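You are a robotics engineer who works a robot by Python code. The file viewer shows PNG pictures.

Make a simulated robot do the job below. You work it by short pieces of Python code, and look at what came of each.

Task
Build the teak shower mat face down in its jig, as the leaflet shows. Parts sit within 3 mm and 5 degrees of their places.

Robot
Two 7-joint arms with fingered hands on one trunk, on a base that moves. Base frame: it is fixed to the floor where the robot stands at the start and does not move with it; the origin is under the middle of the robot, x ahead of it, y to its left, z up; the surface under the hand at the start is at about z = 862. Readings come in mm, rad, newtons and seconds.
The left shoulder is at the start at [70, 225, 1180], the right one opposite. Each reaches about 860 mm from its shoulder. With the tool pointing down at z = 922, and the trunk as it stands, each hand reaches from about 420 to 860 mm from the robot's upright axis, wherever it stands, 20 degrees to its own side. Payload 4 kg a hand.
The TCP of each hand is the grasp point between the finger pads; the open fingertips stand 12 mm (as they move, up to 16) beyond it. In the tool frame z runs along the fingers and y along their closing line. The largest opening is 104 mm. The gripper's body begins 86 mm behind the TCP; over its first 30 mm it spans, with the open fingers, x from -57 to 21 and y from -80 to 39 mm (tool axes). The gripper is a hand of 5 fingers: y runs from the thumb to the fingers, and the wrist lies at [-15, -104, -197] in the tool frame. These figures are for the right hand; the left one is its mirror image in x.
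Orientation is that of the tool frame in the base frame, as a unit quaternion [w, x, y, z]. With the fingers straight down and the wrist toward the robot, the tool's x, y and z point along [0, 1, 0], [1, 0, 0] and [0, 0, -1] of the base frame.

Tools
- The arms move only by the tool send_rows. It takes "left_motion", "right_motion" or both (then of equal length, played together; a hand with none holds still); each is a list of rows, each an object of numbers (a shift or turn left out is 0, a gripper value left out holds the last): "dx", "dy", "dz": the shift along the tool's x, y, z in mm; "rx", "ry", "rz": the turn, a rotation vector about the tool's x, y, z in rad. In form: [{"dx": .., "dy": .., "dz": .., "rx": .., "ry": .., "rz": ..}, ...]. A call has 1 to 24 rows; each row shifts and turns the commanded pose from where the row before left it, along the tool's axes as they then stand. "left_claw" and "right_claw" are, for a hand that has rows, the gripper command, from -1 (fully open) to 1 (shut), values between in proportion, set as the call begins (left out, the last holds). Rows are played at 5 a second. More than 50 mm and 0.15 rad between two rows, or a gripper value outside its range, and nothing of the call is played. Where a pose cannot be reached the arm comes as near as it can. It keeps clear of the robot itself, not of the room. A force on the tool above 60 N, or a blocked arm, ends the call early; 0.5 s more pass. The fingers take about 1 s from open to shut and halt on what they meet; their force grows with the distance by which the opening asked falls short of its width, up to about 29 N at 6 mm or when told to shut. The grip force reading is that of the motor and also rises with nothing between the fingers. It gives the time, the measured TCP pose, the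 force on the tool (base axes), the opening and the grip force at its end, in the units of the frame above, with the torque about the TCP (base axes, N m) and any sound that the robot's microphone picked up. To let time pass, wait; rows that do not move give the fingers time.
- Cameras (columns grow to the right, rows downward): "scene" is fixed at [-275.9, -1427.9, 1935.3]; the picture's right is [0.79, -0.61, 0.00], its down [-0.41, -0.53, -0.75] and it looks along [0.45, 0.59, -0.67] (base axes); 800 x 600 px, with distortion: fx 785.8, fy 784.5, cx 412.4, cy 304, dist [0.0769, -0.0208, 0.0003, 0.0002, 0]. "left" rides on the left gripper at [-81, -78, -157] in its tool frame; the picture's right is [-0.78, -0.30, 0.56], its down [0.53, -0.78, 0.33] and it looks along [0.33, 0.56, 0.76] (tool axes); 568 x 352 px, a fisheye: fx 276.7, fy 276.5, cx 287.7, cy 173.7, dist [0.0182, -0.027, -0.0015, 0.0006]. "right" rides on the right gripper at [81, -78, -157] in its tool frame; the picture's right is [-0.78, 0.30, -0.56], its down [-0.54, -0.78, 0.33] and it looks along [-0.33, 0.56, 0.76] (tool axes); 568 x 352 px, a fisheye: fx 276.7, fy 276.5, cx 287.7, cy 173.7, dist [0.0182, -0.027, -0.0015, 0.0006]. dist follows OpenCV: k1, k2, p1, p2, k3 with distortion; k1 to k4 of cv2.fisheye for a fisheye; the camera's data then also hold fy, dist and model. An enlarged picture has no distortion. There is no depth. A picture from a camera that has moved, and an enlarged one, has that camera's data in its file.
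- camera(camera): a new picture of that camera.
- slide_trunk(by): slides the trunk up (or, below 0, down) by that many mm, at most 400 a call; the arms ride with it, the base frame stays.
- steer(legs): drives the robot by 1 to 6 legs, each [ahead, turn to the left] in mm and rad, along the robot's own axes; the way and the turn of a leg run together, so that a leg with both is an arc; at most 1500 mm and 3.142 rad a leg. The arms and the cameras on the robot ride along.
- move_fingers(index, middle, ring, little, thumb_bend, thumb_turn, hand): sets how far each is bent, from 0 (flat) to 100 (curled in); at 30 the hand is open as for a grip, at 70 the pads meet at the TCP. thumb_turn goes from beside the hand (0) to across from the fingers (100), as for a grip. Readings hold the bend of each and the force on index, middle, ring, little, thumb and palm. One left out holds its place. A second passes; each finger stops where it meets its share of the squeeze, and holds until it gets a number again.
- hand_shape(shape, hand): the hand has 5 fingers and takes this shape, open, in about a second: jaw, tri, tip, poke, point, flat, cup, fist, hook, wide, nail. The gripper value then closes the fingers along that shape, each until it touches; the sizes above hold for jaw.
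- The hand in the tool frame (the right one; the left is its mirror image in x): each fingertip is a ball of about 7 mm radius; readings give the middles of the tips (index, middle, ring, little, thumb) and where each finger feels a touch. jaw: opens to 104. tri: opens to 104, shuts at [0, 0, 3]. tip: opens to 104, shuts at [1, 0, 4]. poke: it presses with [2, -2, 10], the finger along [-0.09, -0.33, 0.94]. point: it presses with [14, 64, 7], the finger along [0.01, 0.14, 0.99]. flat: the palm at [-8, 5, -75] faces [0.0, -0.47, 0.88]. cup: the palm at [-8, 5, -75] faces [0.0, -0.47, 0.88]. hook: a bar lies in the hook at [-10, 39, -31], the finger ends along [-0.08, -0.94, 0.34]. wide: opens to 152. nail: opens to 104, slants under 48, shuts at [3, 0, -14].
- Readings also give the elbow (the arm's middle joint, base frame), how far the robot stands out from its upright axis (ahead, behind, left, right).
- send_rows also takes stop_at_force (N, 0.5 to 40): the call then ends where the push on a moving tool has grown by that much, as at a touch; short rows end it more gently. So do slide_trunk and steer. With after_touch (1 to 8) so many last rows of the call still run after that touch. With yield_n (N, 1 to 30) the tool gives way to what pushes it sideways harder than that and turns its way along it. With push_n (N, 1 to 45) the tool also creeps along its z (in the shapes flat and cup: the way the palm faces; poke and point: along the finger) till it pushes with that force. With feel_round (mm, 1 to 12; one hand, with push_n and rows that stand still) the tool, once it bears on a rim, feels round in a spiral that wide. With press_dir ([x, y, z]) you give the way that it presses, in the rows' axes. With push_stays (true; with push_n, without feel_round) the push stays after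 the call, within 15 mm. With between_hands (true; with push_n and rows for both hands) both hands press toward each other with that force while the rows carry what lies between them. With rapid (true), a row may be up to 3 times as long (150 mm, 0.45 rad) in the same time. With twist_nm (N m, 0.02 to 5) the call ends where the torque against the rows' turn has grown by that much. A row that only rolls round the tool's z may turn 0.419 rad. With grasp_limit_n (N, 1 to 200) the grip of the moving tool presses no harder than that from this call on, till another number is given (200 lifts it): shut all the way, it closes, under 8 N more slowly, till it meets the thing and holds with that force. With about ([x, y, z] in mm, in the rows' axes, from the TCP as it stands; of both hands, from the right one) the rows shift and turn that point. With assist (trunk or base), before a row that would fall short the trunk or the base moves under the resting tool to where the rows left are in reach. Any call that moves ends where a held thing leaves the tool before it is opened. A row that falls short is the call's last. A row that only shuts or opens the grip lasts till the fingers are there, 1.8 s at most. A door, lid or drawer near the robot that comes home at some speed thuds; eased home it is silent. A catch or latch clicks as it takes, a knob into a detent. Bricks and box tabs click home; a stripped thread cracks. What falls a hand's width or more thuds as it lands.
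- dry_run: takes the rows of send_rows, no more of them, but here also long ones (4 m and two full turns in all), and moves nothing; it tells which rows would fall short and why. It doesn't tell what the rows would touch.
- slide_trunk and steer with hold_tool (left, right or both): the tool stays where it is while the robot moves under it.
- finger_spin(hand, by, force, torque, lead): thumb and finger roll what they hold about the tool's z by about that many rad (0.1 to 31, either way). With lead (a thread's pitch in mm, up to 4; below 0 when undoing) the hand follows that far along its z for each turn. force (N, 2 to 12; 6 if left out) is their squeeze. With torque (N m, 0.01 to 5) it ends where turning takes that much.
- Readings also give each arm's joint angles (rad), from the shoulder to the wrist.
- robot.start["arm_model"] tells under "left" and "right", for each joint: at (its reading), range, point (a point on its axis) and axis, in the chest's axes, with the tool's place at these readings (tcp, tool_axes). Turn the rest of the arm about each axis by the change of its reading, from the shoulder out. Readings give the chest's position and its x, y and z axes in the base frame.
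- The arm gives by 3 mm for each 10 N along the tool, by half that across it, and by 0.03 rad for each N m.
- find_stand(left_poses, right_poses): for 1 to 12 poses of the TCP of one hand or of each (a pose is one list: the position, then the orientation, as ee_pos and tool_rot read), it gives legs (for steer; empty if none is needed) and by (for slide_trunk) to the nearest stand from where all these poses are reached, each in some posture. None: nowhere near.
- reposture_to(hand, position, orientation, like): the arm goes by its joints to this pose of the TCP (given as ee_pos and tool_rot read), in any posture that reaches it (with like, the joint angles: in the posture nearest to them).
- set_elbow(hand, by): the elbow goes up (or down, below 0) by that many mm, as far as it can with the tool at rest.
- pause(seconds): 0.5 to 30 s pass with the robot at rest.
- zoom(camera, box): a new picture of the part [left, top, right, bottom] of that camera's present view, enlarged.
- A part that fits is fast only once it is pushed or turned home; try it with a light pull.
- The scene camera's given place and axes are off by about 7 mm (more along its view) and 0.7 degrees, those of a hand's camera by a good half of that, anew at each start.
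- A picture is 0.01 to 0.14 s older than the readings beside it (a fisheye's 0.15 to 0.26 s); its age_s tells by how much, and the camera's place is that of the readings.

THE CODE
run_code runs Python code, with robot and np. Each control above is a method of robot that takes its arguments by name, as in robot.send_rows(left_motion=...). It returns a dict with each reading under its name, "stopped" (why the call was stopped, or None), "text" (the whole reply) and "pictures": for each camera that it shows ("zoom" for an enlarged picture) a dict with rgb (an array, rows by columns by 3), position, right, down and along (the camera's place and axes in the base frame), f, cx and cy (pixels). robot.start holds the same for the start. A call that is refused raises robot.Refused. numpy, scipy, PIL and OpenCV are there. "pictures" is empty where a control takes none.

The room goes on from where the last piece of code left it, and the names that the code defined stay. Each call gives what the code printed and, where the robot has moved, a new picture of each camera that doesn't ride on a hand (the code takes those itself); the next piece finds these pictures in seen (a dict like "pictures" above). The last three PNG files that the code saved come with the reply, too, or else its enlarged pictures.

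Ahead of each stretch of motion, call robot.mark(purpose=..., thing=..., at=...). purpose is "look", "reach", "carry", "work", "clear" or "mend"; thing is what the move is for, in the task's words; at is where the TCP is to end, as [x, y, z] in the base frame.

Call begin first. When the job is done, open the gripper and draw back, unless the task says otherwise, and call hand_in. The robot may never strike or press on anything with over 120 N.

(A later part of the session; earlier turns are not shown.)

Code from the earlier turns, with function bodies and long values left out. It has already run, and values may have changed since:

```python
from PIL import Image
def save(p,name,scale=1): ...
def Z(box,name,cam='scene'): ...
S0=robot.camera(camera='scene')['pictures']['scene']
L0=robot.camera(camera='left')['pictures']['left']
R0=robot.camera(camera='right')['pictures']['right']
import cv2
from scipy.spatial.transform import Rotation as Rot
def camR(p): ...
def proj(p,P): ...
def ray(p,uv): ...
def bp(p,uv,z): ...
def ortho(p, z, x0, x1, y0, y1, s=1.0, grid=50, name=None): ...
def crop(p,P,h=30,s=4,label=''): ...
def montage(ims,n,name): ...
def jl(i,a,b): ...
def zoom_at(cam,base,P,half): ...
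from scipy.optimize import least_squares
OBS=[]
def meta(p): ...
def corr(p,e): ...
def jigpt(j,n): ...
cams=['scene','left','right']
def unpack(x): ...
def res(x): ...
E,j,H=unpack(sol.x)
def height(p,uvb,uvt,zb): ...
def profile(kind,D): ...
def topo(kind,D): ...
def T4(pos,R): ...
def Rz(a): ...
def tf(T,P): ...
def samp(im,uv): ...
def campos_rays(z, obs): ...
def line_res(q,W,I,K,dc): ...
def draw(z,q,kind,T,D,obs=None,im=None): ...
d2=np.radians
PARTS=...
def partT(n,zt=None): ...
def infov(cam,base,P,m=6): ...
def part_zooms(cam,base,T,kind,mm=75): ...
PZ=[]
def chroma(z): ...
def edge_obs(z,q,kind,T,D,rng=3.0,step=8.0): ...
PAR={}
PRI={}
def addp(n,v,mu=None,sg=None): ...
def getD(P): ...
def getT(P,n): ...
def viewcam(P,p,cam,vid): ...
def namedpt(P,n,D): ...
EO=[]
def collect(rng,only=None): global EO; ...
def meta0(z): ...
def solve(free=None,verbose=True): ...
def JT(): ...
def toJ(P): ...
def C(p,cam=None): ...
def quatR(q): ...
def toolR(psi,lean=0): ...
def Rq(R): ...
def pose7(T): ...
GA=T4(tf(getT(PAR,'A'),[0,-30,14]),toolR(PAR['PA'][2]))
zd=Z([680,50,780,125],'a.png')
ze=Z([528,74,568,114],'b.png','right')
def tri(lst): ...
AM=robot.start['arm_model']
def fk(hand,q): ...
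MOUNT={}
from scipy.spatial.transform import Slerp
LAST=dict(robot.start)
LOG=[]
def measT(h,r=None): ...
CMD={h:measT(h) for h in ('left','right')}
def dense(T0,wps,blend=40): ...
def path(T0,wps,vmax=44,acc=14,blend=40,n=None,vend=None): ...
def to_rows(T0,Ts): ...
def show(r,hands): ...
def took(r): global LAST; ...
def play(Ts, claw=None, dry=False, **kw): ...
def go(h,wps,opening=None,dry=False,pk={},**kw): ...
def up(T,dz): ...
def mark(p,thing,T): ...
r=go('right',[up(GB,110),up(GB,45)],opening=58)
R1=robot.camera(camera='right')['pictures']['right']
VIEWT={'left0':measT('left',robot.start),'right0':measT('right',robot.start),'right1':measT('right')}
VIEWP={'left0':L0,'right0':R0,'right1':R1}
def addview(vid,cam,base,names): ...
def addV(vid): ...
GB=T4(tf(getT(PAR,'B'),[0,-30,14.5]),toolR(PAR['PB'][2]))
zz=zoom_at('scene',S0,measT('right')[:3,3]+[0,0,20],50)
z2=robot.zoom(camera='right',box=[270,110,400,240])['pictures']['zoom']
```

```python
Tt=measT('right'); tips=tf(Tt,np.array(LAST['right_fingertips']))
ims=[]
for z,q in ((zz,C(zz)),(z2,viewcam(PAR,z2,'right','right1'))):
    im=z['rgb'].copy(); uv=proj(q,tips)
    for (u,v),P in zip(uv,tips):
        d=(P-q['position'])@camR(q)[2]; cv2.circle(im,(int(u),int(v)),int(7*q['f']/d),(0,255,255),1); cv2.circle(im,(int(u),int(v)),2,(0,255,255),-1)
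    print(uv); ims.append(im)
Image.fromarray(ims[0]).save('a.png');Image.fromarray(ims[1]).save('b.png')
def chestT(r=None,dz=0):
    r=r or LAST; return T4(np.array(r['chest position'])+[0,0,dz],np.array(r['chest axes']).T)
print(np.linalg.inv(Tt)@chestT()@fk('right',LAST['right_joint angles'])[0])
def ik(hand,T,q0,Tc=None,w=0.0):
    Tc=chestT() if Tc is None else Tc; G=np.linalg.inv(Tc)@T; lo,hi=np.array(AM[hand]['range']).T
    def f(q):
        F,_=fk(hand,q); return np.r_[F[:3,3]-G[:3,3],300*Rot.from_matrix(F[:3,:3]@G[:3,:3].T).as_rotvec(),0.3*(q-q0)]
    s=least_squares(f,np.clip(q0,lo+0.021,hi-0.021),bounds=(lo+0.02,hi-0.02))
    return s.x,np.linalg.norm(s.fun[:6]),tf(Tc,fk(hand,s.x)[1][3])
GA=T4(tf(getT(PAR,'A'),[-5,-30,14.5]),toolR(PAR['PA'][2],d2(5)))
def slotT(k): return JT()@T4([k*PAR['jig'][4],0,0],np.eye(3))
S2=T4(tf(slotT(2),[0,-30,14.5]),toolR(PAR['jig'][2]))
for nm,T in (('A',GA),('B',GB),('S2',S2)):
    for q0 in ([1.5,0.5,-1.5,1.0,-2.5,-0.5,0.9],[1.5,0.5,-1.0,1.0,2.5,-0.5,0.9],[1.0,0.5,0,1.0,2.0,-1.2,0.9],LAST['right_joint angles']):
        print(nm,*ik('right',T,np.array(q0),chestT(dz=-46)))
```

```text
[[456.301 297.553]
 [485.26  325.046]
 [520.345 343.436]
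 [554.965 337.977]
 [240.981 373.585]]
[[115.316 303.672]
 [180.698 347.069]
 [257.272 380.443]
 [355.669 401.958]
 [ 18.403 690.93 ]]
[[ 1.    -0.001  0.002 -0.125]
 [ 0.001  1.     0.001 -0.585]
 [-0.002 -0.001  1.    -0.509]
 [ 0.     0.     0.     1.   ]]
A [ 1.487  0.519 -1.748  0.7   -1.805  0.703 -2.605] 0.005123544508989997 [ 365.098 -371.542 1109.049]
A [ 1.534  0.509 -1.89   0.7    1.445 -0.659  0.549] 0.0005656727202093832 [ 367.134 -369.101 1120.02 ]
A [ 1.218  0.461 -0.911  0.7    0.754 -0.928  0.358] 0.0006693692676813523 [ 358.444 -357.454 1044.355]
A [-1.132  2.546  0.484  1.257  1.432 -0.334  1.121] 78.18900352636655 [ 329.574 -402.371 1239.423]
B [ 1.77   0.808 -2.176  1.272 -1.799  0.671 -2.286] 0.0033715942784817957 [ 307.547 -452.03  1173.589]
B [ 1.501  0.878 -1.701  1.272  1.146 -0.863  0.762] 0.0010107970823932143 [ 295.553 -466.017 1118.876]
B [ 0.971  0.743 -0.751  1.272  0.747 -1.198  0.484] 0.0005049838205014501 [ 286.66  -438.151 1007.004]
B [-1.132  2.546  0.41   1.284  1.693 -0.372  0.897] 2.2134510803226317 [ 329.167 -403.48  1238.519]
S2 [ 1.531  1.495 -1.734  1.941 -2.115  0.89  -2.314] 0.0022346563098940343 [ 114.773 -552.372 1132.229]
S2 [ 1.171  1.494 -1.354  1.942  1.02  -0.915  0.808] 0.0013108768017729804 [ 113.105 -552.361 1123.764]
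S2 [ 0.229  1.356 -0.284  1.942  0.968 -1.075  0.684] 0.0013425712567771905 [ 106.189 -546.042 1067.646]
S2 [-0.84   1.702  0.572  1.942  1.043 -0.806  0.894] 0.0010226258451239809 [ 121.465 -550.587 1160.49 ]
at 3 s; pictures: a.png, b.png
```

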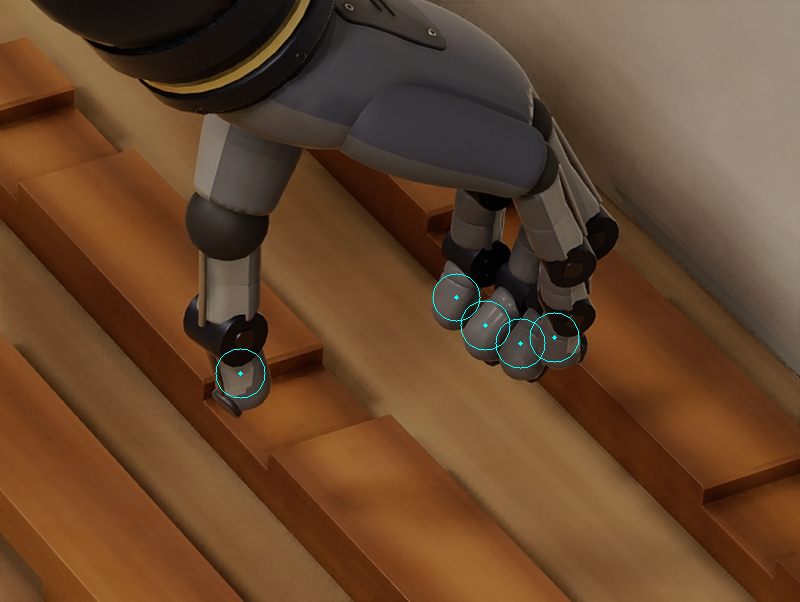

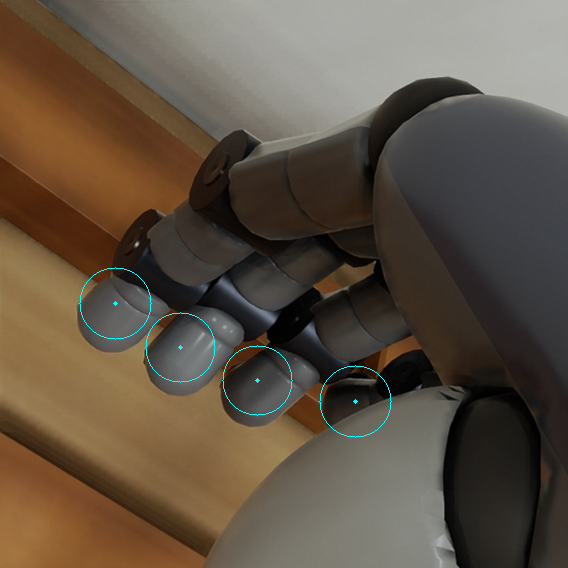

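```python
L1=robot.camera(camera='left')['pictures']['left']
print(np.linalg.inv(measT('left'))@T4(L1['position'],camR(L1).T)); print(L1['position'],L0['position'])
ltips=tf(measT('left'),np.array(LAST['left_fingertips']))
def tipview(z,q,tips,name,s=1):
    im=z['rgb'].copy(); uv=proj(q,tips)
    for (u,v),P in zip(uv,tips):
        d=(P-q['position'])@camR(q)[2]; cv2.circle(im,(int(u),int(v)),int(7*q['f']/d),(0,255,255),1)
    print(np.round(uv,1)); Image.fromarray(im).save(name)
z3=zoom_at('left',L1,ltips[1],40); tipview(z3,viewcam(PAR,z3,'left','left0'),ltips,'a.png')
z4=zoom_at('left',L1,ltips[4],30); tipview(z4,viewcam(PAR,z4,'left','left0'),ltips,'b.png')
z5=zoom_at('scene',S0,ltips[[0,4]].mean(0),45); tipview(z5,C(z5),ltips,'c.png')
```

```text
[[  -0.776    0.534    0.334  -80.4  ]
 [  -0.296   -0.778    0.555  -77.9  ]
 [   0.556    0.332    0.762 -156.7  ]
 [   0.       0.       0.       1.   ]]
[ 475.6 -163.9 1336.5] [ 475.7 -163.6 1336.8]
[[ 365.1  246.5]
 [ 256.9  326.2]
 [ 133.9  371.7]
 [ -70.2  416.4]
 [ 672.3 1350.6]]
[[-100.6 -822.7]
 [-212.6 -740.3]
 [-339.8 -693.2]
 [-551.1 -647. ]
 [ 217.2  319.7]]
[[571.3 195.1]
 [532.3 172.6]
 [501.1 130.4]
 [449.4  37.3]
 [142.2 315.7]]
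at 3 s; pictures: a.png, b.png, c.png
```

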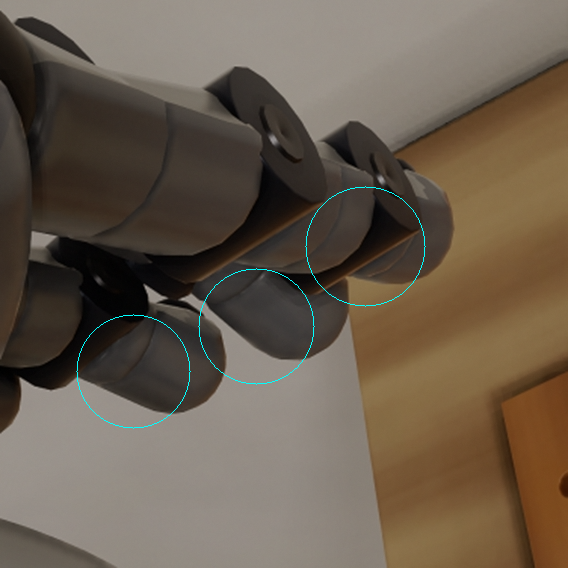

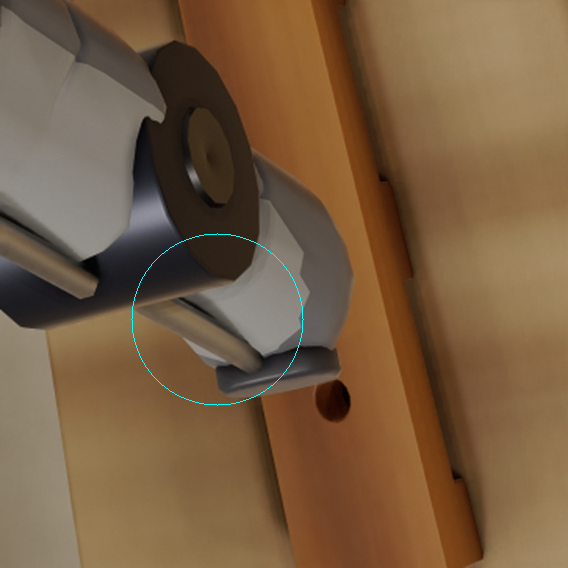

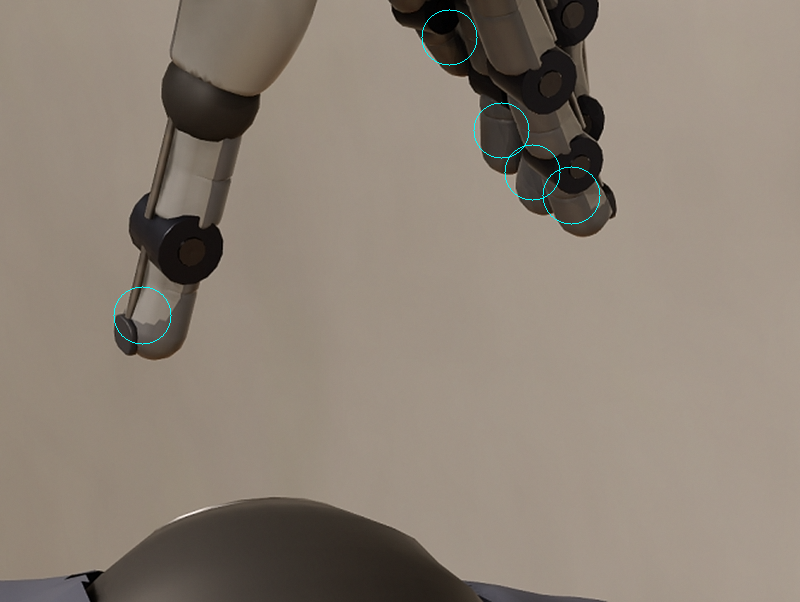

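```python
FIX={}
for i in range(5): FIX['Fr%d'%i]=tips[i]; FIX['Fl%d'%i]=ltips[i]; FIX['Fs%d'%i]=tf(VIEWT['left0'],LAST['left_fingertips'][i])
TIPOBS=[('scene','scene0',zz,'Fr',{0:(454,309),1:(485,341),2:(520,359),3:(556,350),4:(245,386)}),('right','right1',z2,'Fr',{0:(109,320),1:(178,363),2:(253,394)}),
('left','left0',z3,'Fs',{0:(397,228),1:(292,304),2:(171,358)}),('left','left0',z4,'Fs',{4:(270,282)}),('scene','scene0',z5,'Fl',{0:(582,209),4:(156,332),1:(542,188),2:(505,146)})]
z3['position']=L0['position']; z4['position']=L0['position']
for cam,vid,z,pre,d in TIPOBS:
    for i,uv in d.items(): OBS.append((cam,vid,meta(z),pre+str(i),np.array(uv,float)))
_np0=namedpt
def namedpt(P,n,D):
    if n[0]=='F': return FIX[n]+[0,0,-P['ext'][0]]
    return _np0(P,n,D)
import inspect
def solve(free=None,verbose=True):
    keys=[k for k in PAR if free is None or k in free]; sz=[len(PAR[k]) for k in keys]; off=np.r_[0,np.cumsum(sz)]
    pts=[(cam,vid,meta0(p),n,ray(p,uv)[0]@camR(p).T) for cam,vid,p,n,uv in OBS]
    def un(x):
        P=dict(PAR); P.update({k:x[off[i]:off[i+1]] for i,k in enumerate(keys)}); return P
    def rs(x,parts=False):
        P=un(x); D=getD(P); Vs={k:profile(k,D)[0] for k in('slat','rail')}; r=[]; qc={}; Wc={}
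        def cq(vid,cam,m):
            if vid not in qc: qc[vid]=viewcam(P,m,cam,vid)
            return qc[vid]
        for vid,n,cam,m,I,K,dc in EO:
            if n not in Wc: Wc[n]=tf(getT(P,n),Vs[PARTS[n][0]])
            e=line_res(cq(vid,cam,m),Wc[n],I,K,dc)
            r.append(e if parts else np.sign(e)*np.sqrt(np.log1p((e/0.3)**2))*0.4)
        for cam,vid,m,n,dc in pts:
            q=cq(vid,cam,m); e=np.cross(namedpt(P,n,D)-q['position'],dc@camR(q)); r.append(e if parts else e/(1.0 if n[0]=='F' else 0.2))
        if parts: return r
        for k,(mu,sg) in PRI.items(): r.append((P[k]-mu)/sg)
        return np.concatenate(r)
    x0=np.concatenate([PAR[k] for k in keys])
    s=least_squares(rs,x0,x_scale='jac',max_nfev=25); PAR.update(un(s.x))
    sd=np.sqrt(np.abs(np.diag(np.linalg.pinv(s.jac.T@s.jac))))
    for c in cams: E[c]=PAR['E'+c]
    print('cost',round(s.cost,1))
    if verbose:
        for i,k in enumerate(keys):
            if verbose is True or k in verbose: print(k,PAR[k],'+-',sd[off[i]:off[i+1]])
        r=rs(s.x,True)
        if verbose is True: print(' '.join(f'{o[0]}/{o[1]}:{len(e)}:{np.median(np.abs(e)):.2f}' for o,e in zip(EO,r)))
        print('pts',np.round([np.linalg.norm(e) for e in r[len(EO):]],1))
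for sg in (10,0.01):
    addp('ext',0.,0.,sg); solve(verbose=['ext','ZT','jig','Escene','Eleft','Eright','PB','Vright1'])
```

```text
cost 132.5
Escene [ 5.435 -0.245 -1.347  0.006 -0.004  0.009] +- [2.326 1.73  2.091 0.    0.001 0.001]
Eleft [ 0.759 -3.219 -0.282  0.005 -0.007  0.005] +- [1.438 1.188 1.685 0.002 0.002 0.002]
Eright [-4.479  0.479 -2.543 -0.005  0.007 -0.   ] +- [1.312 1.05  1.591 0.001 0.001 0.001]
jig [ 385.774 -388.266   -0.164  865.131   61.856  187.659] +- [0.474 0.595 0.001 2.008 0.071 0.219]
ZT [847.987] +- [2.017]
PB [ 695.372 -337.873   -0.164] +- [0.44  0.431 0.002]
Vright1 [ 1.002 -0.496 -0.958 -0.001  0.     0.001] +- [0.757 0.737 0.733 0.001 0.001 0.001]
ext [3.815] +- [2.001]
pts [0.8 0.2 0.1 0.3 0.3 0.  0.2 0.2 0.2 0.1 0.3 0.1 0.  0.2 0.2 0.2 0.  0.1 0.2 0.1 0.2 0.  0.2 0.1 0.2 0.1 0.2 0.3 0.1 0.2 0.2 1.4 1.  0.9 0.5 0.4 1.2 0.7 0.4
 1.2 1.5 0.3 1.2 0.9 1.1 0.4 1.2]
cost 134.3
Escene [ 5.273 -3.058 -3.321  0.006 -0.004  0.009] +- [2.324 0.895 1.814 0.    0.001 0.001]
Eleft [-1.117 -4.304 -2.666  0.005 -0.007  0.005] +- [1.049 1.042 1.126 0.002 0.002 0.002]
Eright [-2.62  -0.794 -5.143 -0.005  0.007 -0.001] +- [0.878 0.812 0.815 0.001 0.001 0.001]
jig [ 385.908 -388.125   -0.164  868.812   61.843  187.621] +- [0.469 0.59  0.001 0.54  0.071 0.218]
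ZT [851.682] +- [0.545]
PB [ 695.447 -337.779   -0.164] +- [0.438 0.428 0.002]
Vright1 [ 1.134 -0.521 -1.136 -0.001  0.     0.001] +- [0.753 0.737 0.727 0.001 0.001 0.001]
ext [0.] +- [0.01]
pts [0.8 0.2 0.1 0.3 0.3 0.  0.2 0.2 0.2 0.1 0.3 0.1 0.  0.2 0.2 0.2 0.  0.1 0.2 0.1 0.2 0.1 0.2 0.1 0.2 0.1 0.2 0.3 0.1 0.1 0.2 1.4 1.1 0.9 0.5 0.4 1.3 0.7 0.4
 1.2 1.5 0.3 1.2 0.8 1.2 0.4 1.2]
at 3 s; pictures: none, as the robot has not moved
```

```python
addp('ext',2.,0.,2.0); solve(verbose=['ext','ZT','jig','PB','PA'])
def trunk(by,**kw):
    z0=LAST['chest position'][2]; r=robot.slide_trunk(by=float(by),**kw); took(r)
    for h in CMD:
        if kw.get('hold_tool') in (h,'both'): continue
        CMD[h]=up(CMD[h],by) if not r['stopped'] else measT(h)
    show(r,['right']); print('chest',r['chest position']); return r
def still(h,n=1,claw=None,**kw): return play({h:[CMD[h].copy() for _ in range(n)]},None if claw is None else {h:claw},**kw)
r=trunk(-45.5,stop_at_force=8)
if not r['stopped']:
    r=still('right',2,claw=1); print(r['right_fingertips'],r['right_bend']); print([l for l in r['text'].split('\n') if 'touch' in l])
R2=robot.camera(camera='right')['pictures']['right']; save(R2,'a.png',2)
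zz2=zoom_at('scene',S0,measT('right')[:3,3]+[0,0,20],50); save(zz2,'b.png')
```

```text
cost 133.4
jig [ 385.84  -388.197   -0.164  866.936   61.85   187.64 ] +- [0.471 0.593 0.001 1.483 0.071 0.218]
ZT [849.798] +- [1.49]
PA [ 801.329 -312.211   -0.165] +- [0.497 0.462 0.002]
PB [ 695.409 -337.827   -0.164] +- [0.439 0.43  0.002]
ext [1.944] +- [1.429]
pts [0.8 0.2 0.1 0.3 0.3 0.  0.2 0.2 0.2 0.1 0.3 0.1 0.  0.2 0.2 0.2 0.  0.1 0.2 0.1 0.2 0.  0.2 0.1 0.2 0.1 0.2 0.3 0.1 0.2 0.2 1.4 1.  0.9 0.5 0.4 1.2 0.7 0.4
 1.2 1.5 0.3 1.2 0.8 1.1 0.4 1.2]
right t 6.5 pos [688.2, -369.1, 864.7] J [295.2  68.2   2.8] off [-1.2  0.3  0.9] [0.    0.003 0.003] F [-0.2, -0.2, -0.4] M [0.02, -0.05, -0.04] open 56.8 grip 0.1 ff [0.1, 0.0, 0.0, 0.0, 0.0, 0.0]
chest [0.8, -0.3, 1135.7]
right t 8.3 pos [687.7, -369.5, 864.6] J [294.8  67.8   2.7] off [-1.7 -0.1  0.8] [0.003 0.003 0.006] F [0.1, 0.2, 0.2] M [-0.01, 0.02, 0.08] open 30.1 grip 29.0 ff [14.2, 8.1, 5.1, 0.0, 27.3, 0.1]
  >> ["right joints allow a turn about the tool's z of: [0.175, 0.0]"]
[[5.9, 23.3, 4.1], [-11.0, 23.3, 4.0], [-27.1, 22.4, 0.9], [-43.2, 20.0, -11.9], [0.9, -26.3, 2.7]] [58.0, 58.0, 58.0, 62.0, 55.0, 100.0]
['right_touch: [[7.3, 18.9, 4.2], [-9.8, 18.7, 3.6], [-26.9, 18.3, 1.1], -, [1.0, -21.0, 2.7]]']
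at 8 s; pictures: scene, a.png, b.png
```

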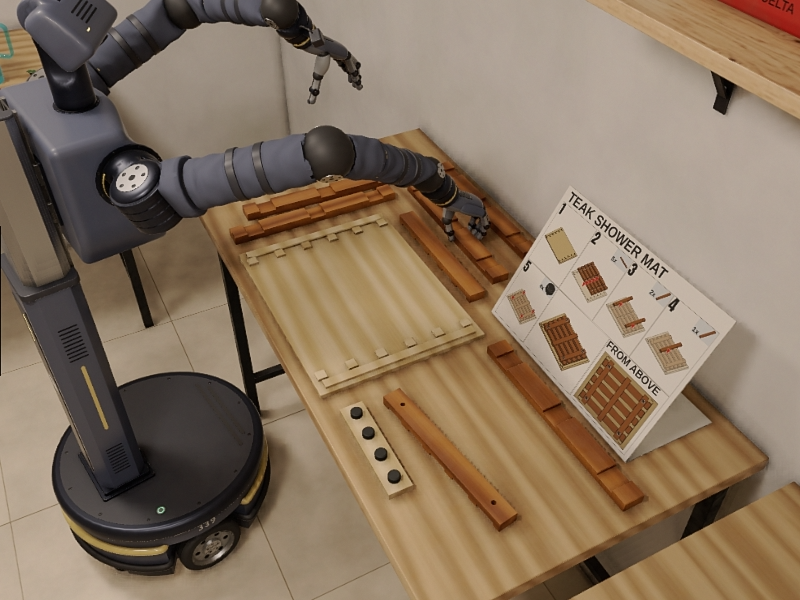

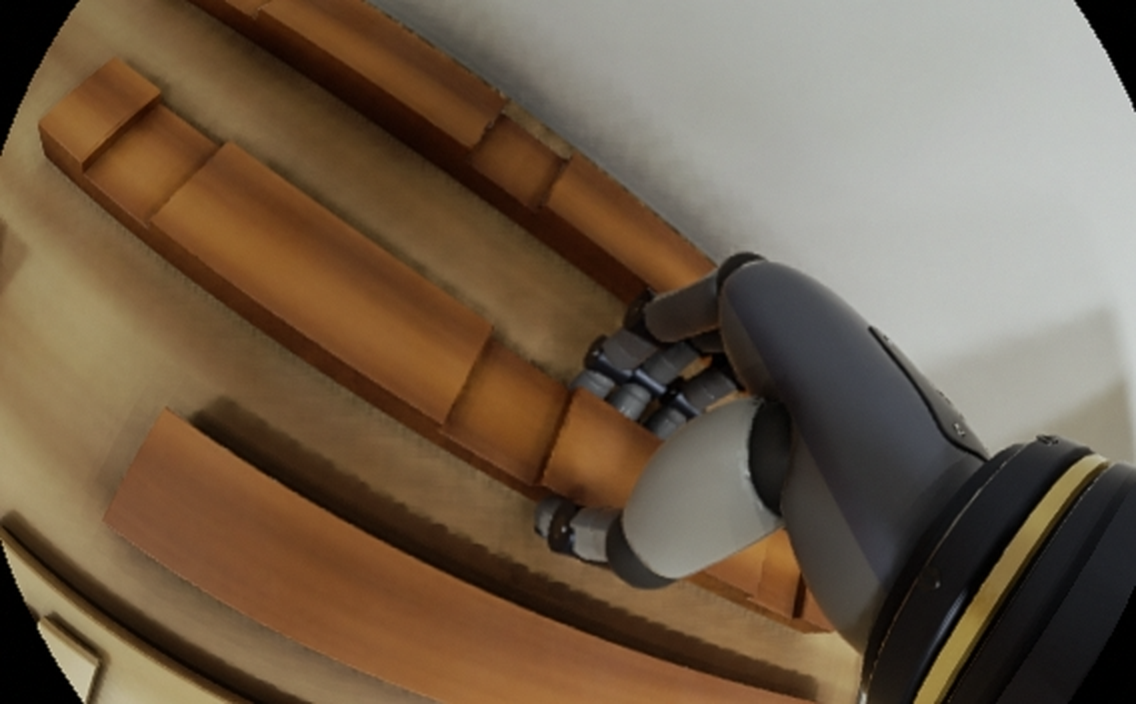

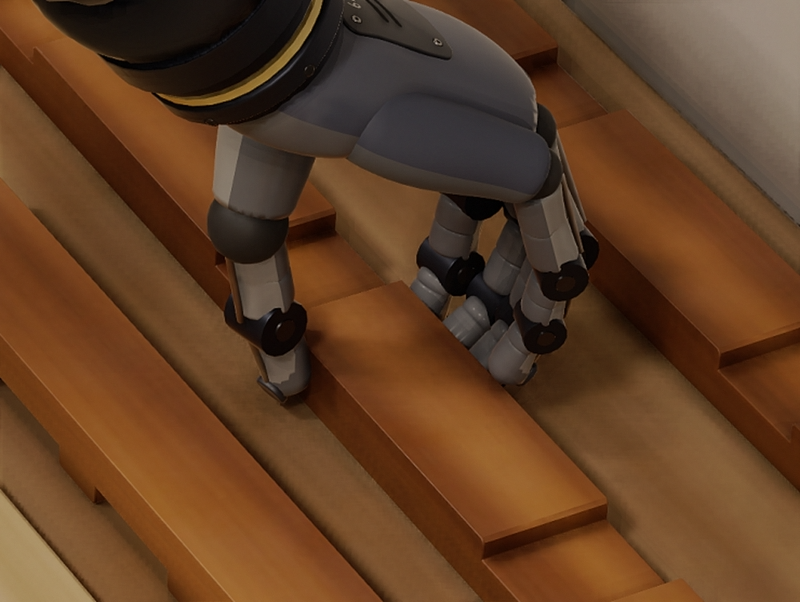

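```python
def fitpart(kind,T0,zs,D,rngs=(4,2,1.2),sg=(3,3,3,0.05,0.03,0.03),verbose=True):
    # zs: list of (zoom, corrected camera); 6-dof fit about T0 (in the part frame)
    V=profile(kind,D)[0]; x=np.zeros(6); mk=lambda x:T0@T4(x[:3],Rot.from_rotvec(x[3:]).as_matrix())
    for rng in rngs:
        G=[]
        for z,q in zs:
            ob=edge_obs(z,q,kind,mk(x),D,rng)
            if ob: G.append((q,np.array([o[0] for o in ob]),np.array([o[1] for o in ob]),campos_rays(z,ob)))
        def rs(x,raw=False):
            W=tf(mk(x),V); e=np.concatenate([line_res(q,W,I,K,dc) for q,I,K,dc in G])
            if raw: return e
            return np.r_[np.sign(e)*np.sqrt(np.log1p((e/0.3)**2))*0.5,x/np.array(sg)]
        s=least_squares(rs,x,x_scale=np.array(sg)); x=s.x
    e=rs(x,True)
    if verbose: print('fit n',len(e),'med %.2f'%np.median(np.abs(e)),'x',x,'sd',np.sqrt(np.diag(np.linalg.inv(s.jac.T@s.jac))))
    return mk(x)
def pr(nm,T): print(nm,np.round(T[:3,3],2),'rot deg',np.round(np.degrees(Rot.from_matrix(T[:3,:3]).as_rotvec()),2))
INH=np.linalg.inv(measT('right'))@getT(PAR,'B')
TG=slotT(2)@np.linalg.inv(INH); TG=T4(TG[:3,3],toolR(PAR['jig'][2]))
wps=[up(CMD['right'],48),up(TG,38),up(TG,20)]
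go('right',wps,dry=True)
mark('carry','slat',TG)
r=go('right',wps,pk=dict(vmax=36,acc=10,blend=22)); print(r['right_joint angles'],r['right_fingertips'])
R3=robot.camera(camera='right')['pictures']['right']; save(R3,'a.png',2)
print(np.linalg.inv(measT('right'))@T4(R3['position'],camR(R3).T))
```

```text
every row is in reach
right fingertips at the last pose, as now bent (base frame): [[523.0, -437.0, 894.0], [521.0, -454.0, 894.0], [518.0, -470.0, 897.0], [513.0, -485.0, 910.0], [474.0, -434.0, 895.0]]
right t 11.2 pos [499.1, -440.8, 897.4] J [120.3 -33.4  35.5] off [-1.1 -0.7  0.7] [-0.003  0.003  0.001] F [0.6, -0.3, -2.1] M [-0.06, 0.02, -0.01] open 29.3 grip 29.3 ff [13.9, 8.6, 5.5, 0.0, 28.0, 0.1]
  >> ["right joints allow a turn about the tool's z of: [2.793, -0.175]"]
[-0.398, 1.92, 0.033, 1.965, 1.136, -0.635, 1.002] [[5.9, 23.3, 4.1], [-11.0, 23.3, 4.0], [-26.8, 21.3, 1.2], [-43.2, 20.0, -11.9], [0.9, -26.3, 2.7]]
[[  -0.777   -0.533   -0.335   82.426]
 [   0.294   -0.778    0.556  -78.685]
 [  -0.557    0.334    0.761 -156.649]
 [   0.       0.       0.       1.   ]]
at 11 s; pictures: scene, a.png
```

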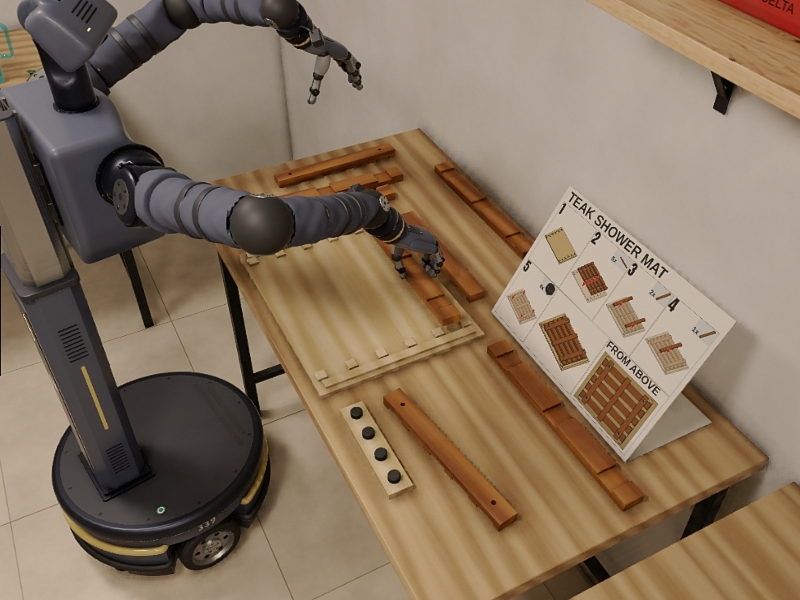

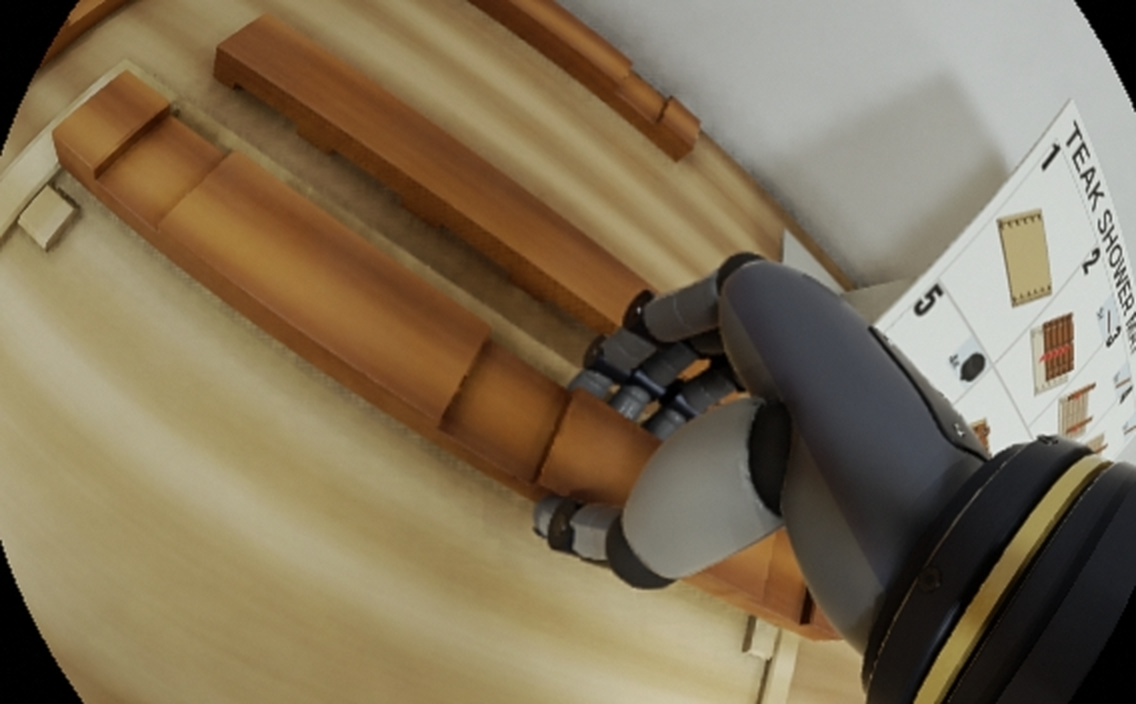

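```python
def heldzooms(h,base,vid,T,kind,scene=True):
    zs=[(z,viewcam(PAR,z,h,vid)) for z in part_zooms(h,base,T,kind)]
    if scene: zs+=[(z,C(z)) for z in part_zooms('scene',S0,T,kind)]
    return zs
def newview(vid,h,base,names):
    addview(vid,h,base,names); collect(3); solve(free=['V'+vid],verbose=False); collect(1.5); solve(free=['V'+vid],verbose=['V'+vid])
newview('right3','right',R3,['M','A'])
D=getD(PAR)
T0=measT('right')@INH@T4([0,0,-1],Rot.from_rotvec([-0.035,0,0]).as_matrix())
zs=heldzooms('right',R3,'right3',T0,'slat')
Th=fitpart('slat',T0,zs,D,rngs=(5,3,1.5,1.2)); pr('slat in slot frame',np.linalg.inv(slotT(2))@Th)
Th1=fitpart('slat',Th,[a for a in zs if a[0]['cam']=='right'],D,rngs=(1.5,1.2)); pr('hand only',np.linalg.inv(slotT(2))@Th1)
Th2=fitpart('slat',Th,[a for a in zs if a[0]['cam']=='scene'],D,rngs=(1.5,1.2)); pr('scene only',np.linalg.inv(slotT(2))@Th2)
def drawjig(im,q):
    j=PAR['jig']; Tj=T4([j[0],j[1],j[3]],Rz(j[2]))
    for s in (1,-1):
        for i in range(6):
            c=np.array([(2.5-i)*j[4],s*j[5],0]); P=tf(Tj,c+np.array([[-7.9,-10,0],[7.9,-10,0],[7.9,10,0],[-7.9,10,0]]))
            if ((P-q['position'])@camR(q)[2]).min()<10: continue
            uv=proj(q,P)
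            if np.abs(uv).max()<3000: cv2.polylines(im,[np.round(uv*8).astype(np.int32)],True,(255,0,255),1,cv2.LINE_AA,3)
    return im
def sheet(zs,kind,T,name='a.png',n=3,sz=450):
    ims=[]
    for z,q in zs:
        im=drawjig(draw(z,q,kind,T,getD(PAR)),q); h,w=im.shape[:2]; s=sz/max(h,w); im=cv2.resize(im,(int(w*s),int(h*s)),interpolation=cv2.INTER_AREA)
        o=np.zeros((sz,sz,3),np.uint8); o[:im.shape[0],:im.shape[1]]=im; ims.append(o)
    montage(ims,n,name)
sheet(zs,'slat',Th,n=4,sz=400)
```

```text
cost 139.1
cost 137.2
Vright3 [ 0.818 -1.368  0.39  -0.     0.001 -0.   ] +- [0.424 0.331 0.46  0.001 0.001 0.001]
pts [0.8 0.2 0.1 0.3 0.3 0.  0.2 0.2 0.2 0.1 0.3 0.1 0.  0.2 0.2 0.2 0.  0.1 0.2 0.1 0.2 0.  0.2 0.1 0.2 0.1 0.2 0.3 0.1 0.2 0.2 1.4 1.  0.9 0.5 0.4 1.2 0.7 0.4
 1.2 1.5 0.3 1.2 0.8 1.1 0.4 1.2]
fit n 242 med 0.06 x [-1.497  0.002 -0.851 -0.006  0.003 -0.038] sd [0.232 0.44  0.416 0.001 0.014 0.001]
slat in slot frame [-2.38 -1.01 18.63] rot deg [-2.65  0.09 -2.27]
fit n 99 med 0.05 x [ 0.002  0.665 -0.005 -0.005 -0.    -0.002] sd [0.309 0.909 0.567 0.005 0.022 0.002]
hand only [-2.35 -0.35 18.59] rot deg [-2.91  0.09 -2.36]
fit n 144 med 0.04 x [ 0.104  0.9   -0.27   0.003  0.006  0.002] sd [0.985 1.878 1.696 0.004 0.02  0.002]
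scene only [-2.24 -0.13 18.32] rot deg [-2.45  0.41 -2.17]
at 11 s; pictures: a.png
```

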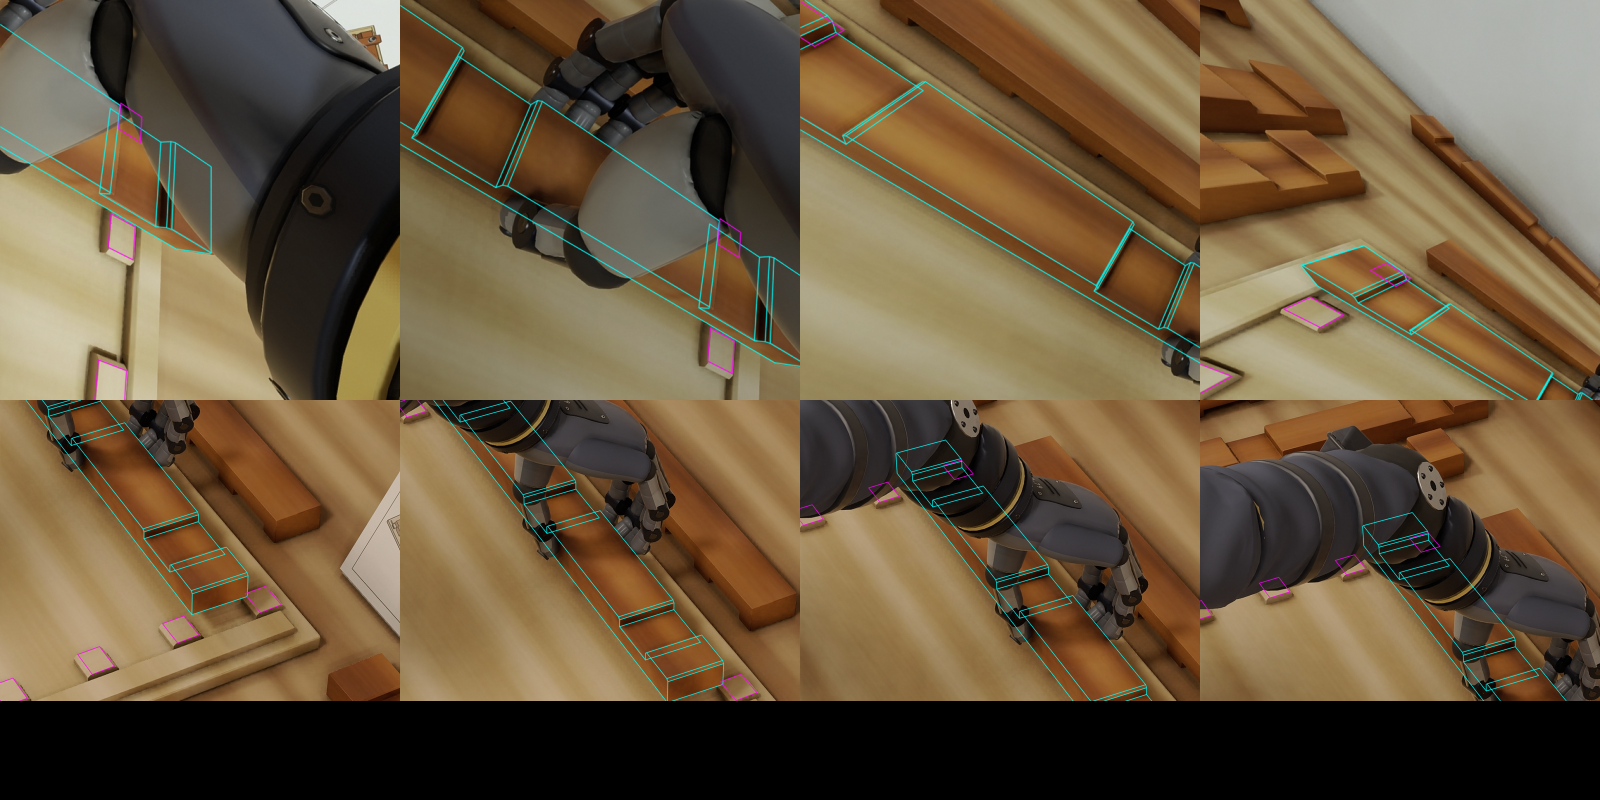

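```python
def corrected(h,Tpart,Tgoal): return Tgoal@np.linalg.inv(Tpart)@CMD[h]
def quickview(vid,h,base,names,T=None):
    # per-view camera offset from resting parts only
    addview(vid,h,base,names); D=getD(PAR); zs=[(n,z) for v,n,z in PZ if v==vid]
    mu,sg=PRI['V'+vid]; x=PAR['V'+vid].copy()
    for rng in (3,1.5):
        G=[]
        for n,z in zs:
            q=corr(z,E[h]+x); ob=edge_obs(z,q,PARTS[n][0],getT(PAR,n),D,rng)
            if ob: G.append((z,tf(getT(PAR,n),profile(PARTS[n][0],D)[0]),np.array([o[0] for o in ob]),np.array([o[1] for o in ob]),campos_rays(z,ob)))
        def rs(x):
            e=np.concatenate([line_res(corr(meta0(z),E[h]+x),W,I,K,dc) for z,W,I,K,dc in G]+[np.zeros(0)])
            return np.r_[np.sign(e)*np.sqrt(np.log1p((e/0.3)**2))*0.4,(x-mu)/sg]
        x=least_squares(rs,x,x_scale=sg).x
    PAR['V'+vid]=x; print(vid,x,'prior',mu[:3])
Tg=up(slotT(2),9)
Tn=corrected('right',Th,Tg)
r=go('right',[Tn],pk=dict(n=3))
R4=robot.camera(camera='right')['pictures']['right']
quickview('right4','right',R4,['M','A'])
zs=heldzooms('right',R4,'right4',Tg,'slat')
Th=fitpart('slat',Tg,zs,D,rngs=(4,2,1.2)); pr('slat in slot frame',np.linalg.inv(slotT(2))@Th)
pr('in hand',np.linalg.inv(T4(measT('right')[:3,3],measT('right')[:3,:3]@np.array([[0,1,0],[1,0,0],[0,0,-1]])))@Th)
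sheet(zs[:6],'slat',Th,n=3,sz=450)
```

```text
right t 12.2 pos [503.6, -440.2, 887.0] J [124.7 -32.1  25.1] off [-0.2  0.1  1.4] [-0.004 -0.003  0.003] F [0.4, -0.9, -1.6] M [-0.06, 0.06, -0.04] open 29.3 grip 28.9 ff [13.9, 8.6, 5.6, 0.1, 28.1, 0.0]
  >> ["right joints allow a turn about the tool's z of: [2.793, -0.175]"]
right4 [ 0.676 -0.79   0.097  0.001  0.    -0.   ] prior [ 0.089  0.058 -0.462]
fit n 232 med 0.12 x [ 3.403  4.01  -4.6   -0.001 -0.042  0.002] sd [0.269 0.686 0.618 0.002 0.022 0.001]
slat in slot frame [3.4  4.01 4.4 ] rot deg [-0.07 -2.43  0.12]
in hand [  3.83  35.03 -22.21] rot deg [-2.58 -2.14 -2.26]
at 12 s; pictures: scene, a.png
```

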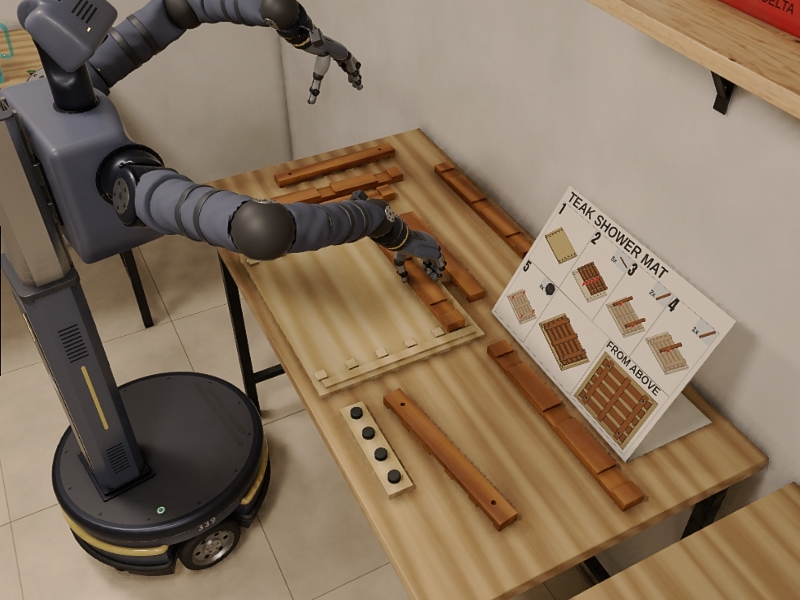

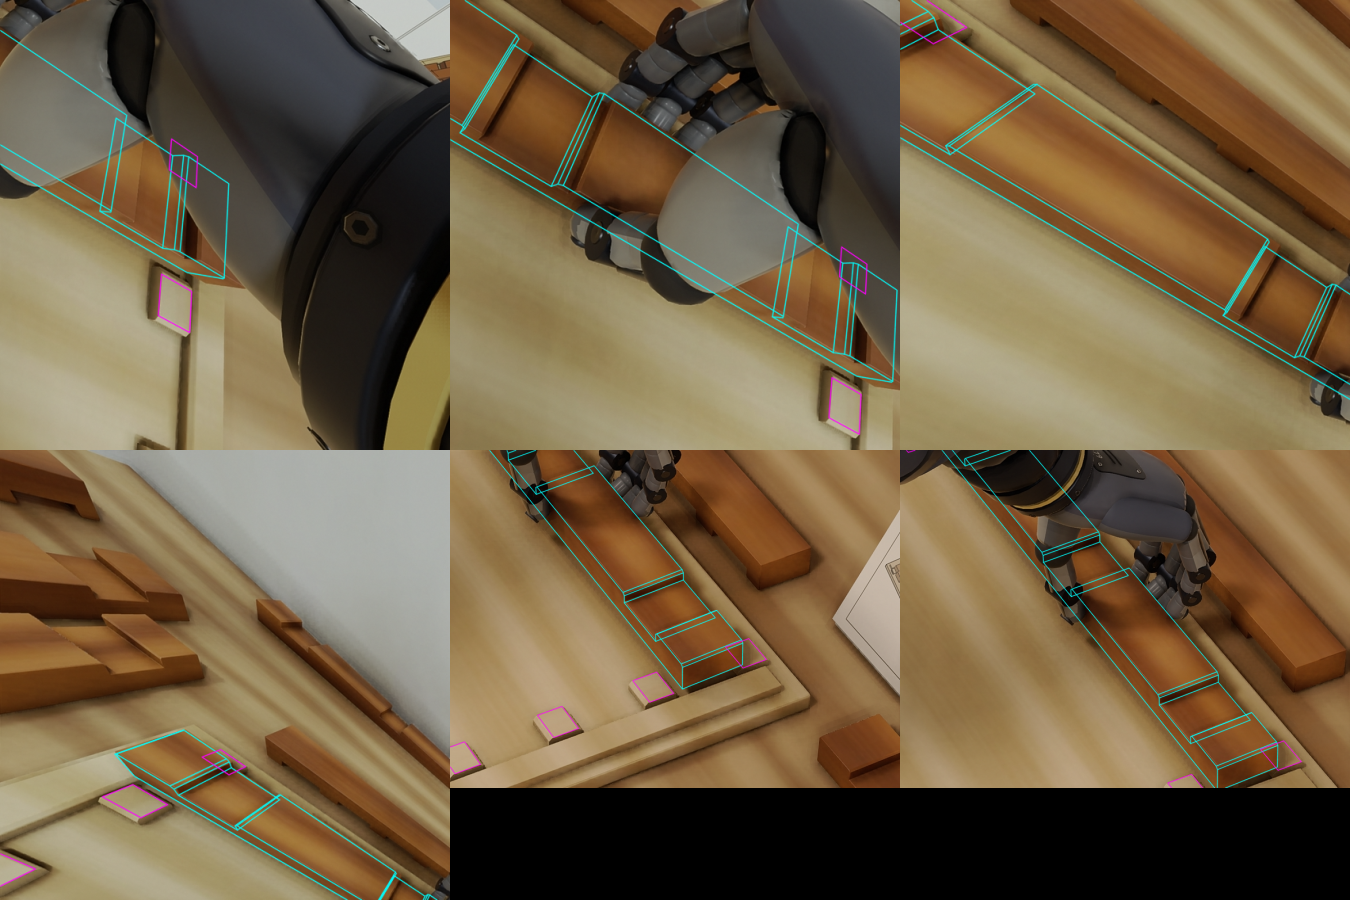

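```python
Th=fitpart('slat',up(Tg,0.7),zs,D,rngs=(1.5,1.2,1.0),sg=(1,1,1,0.01,0.01,0.01)); pr('slat in slot frame',np.linalg.inv(slotT(2))@Th)
ims=[]
for z,q in (zs[0],zs[1],zs[3],zs[4]):
    ob=edge_obs(z,q,'slat',Th,D,1.5); im=drawjig(draw(z,q,'slat',Th,D,ob),q); o=np.zeros((602,700,3),np.uint8); o[:im.shape[0],:min(700,im.shape[1])]=im[:,:700]; ims.append(o)
montage(ims,2,'a.png');
```

```text
fit n 188 med 0.10 x [ 0.62   0.394 -1.095  0.    -0.004  0.004] sd [0.269 0.433 0.452 0.002 0.009 0.001]
slat in slot frame [0.62 0.39 8.6 ] rot deg [ 0.01 -0.23  0.24]
at 12 s; pictures: a.png
```

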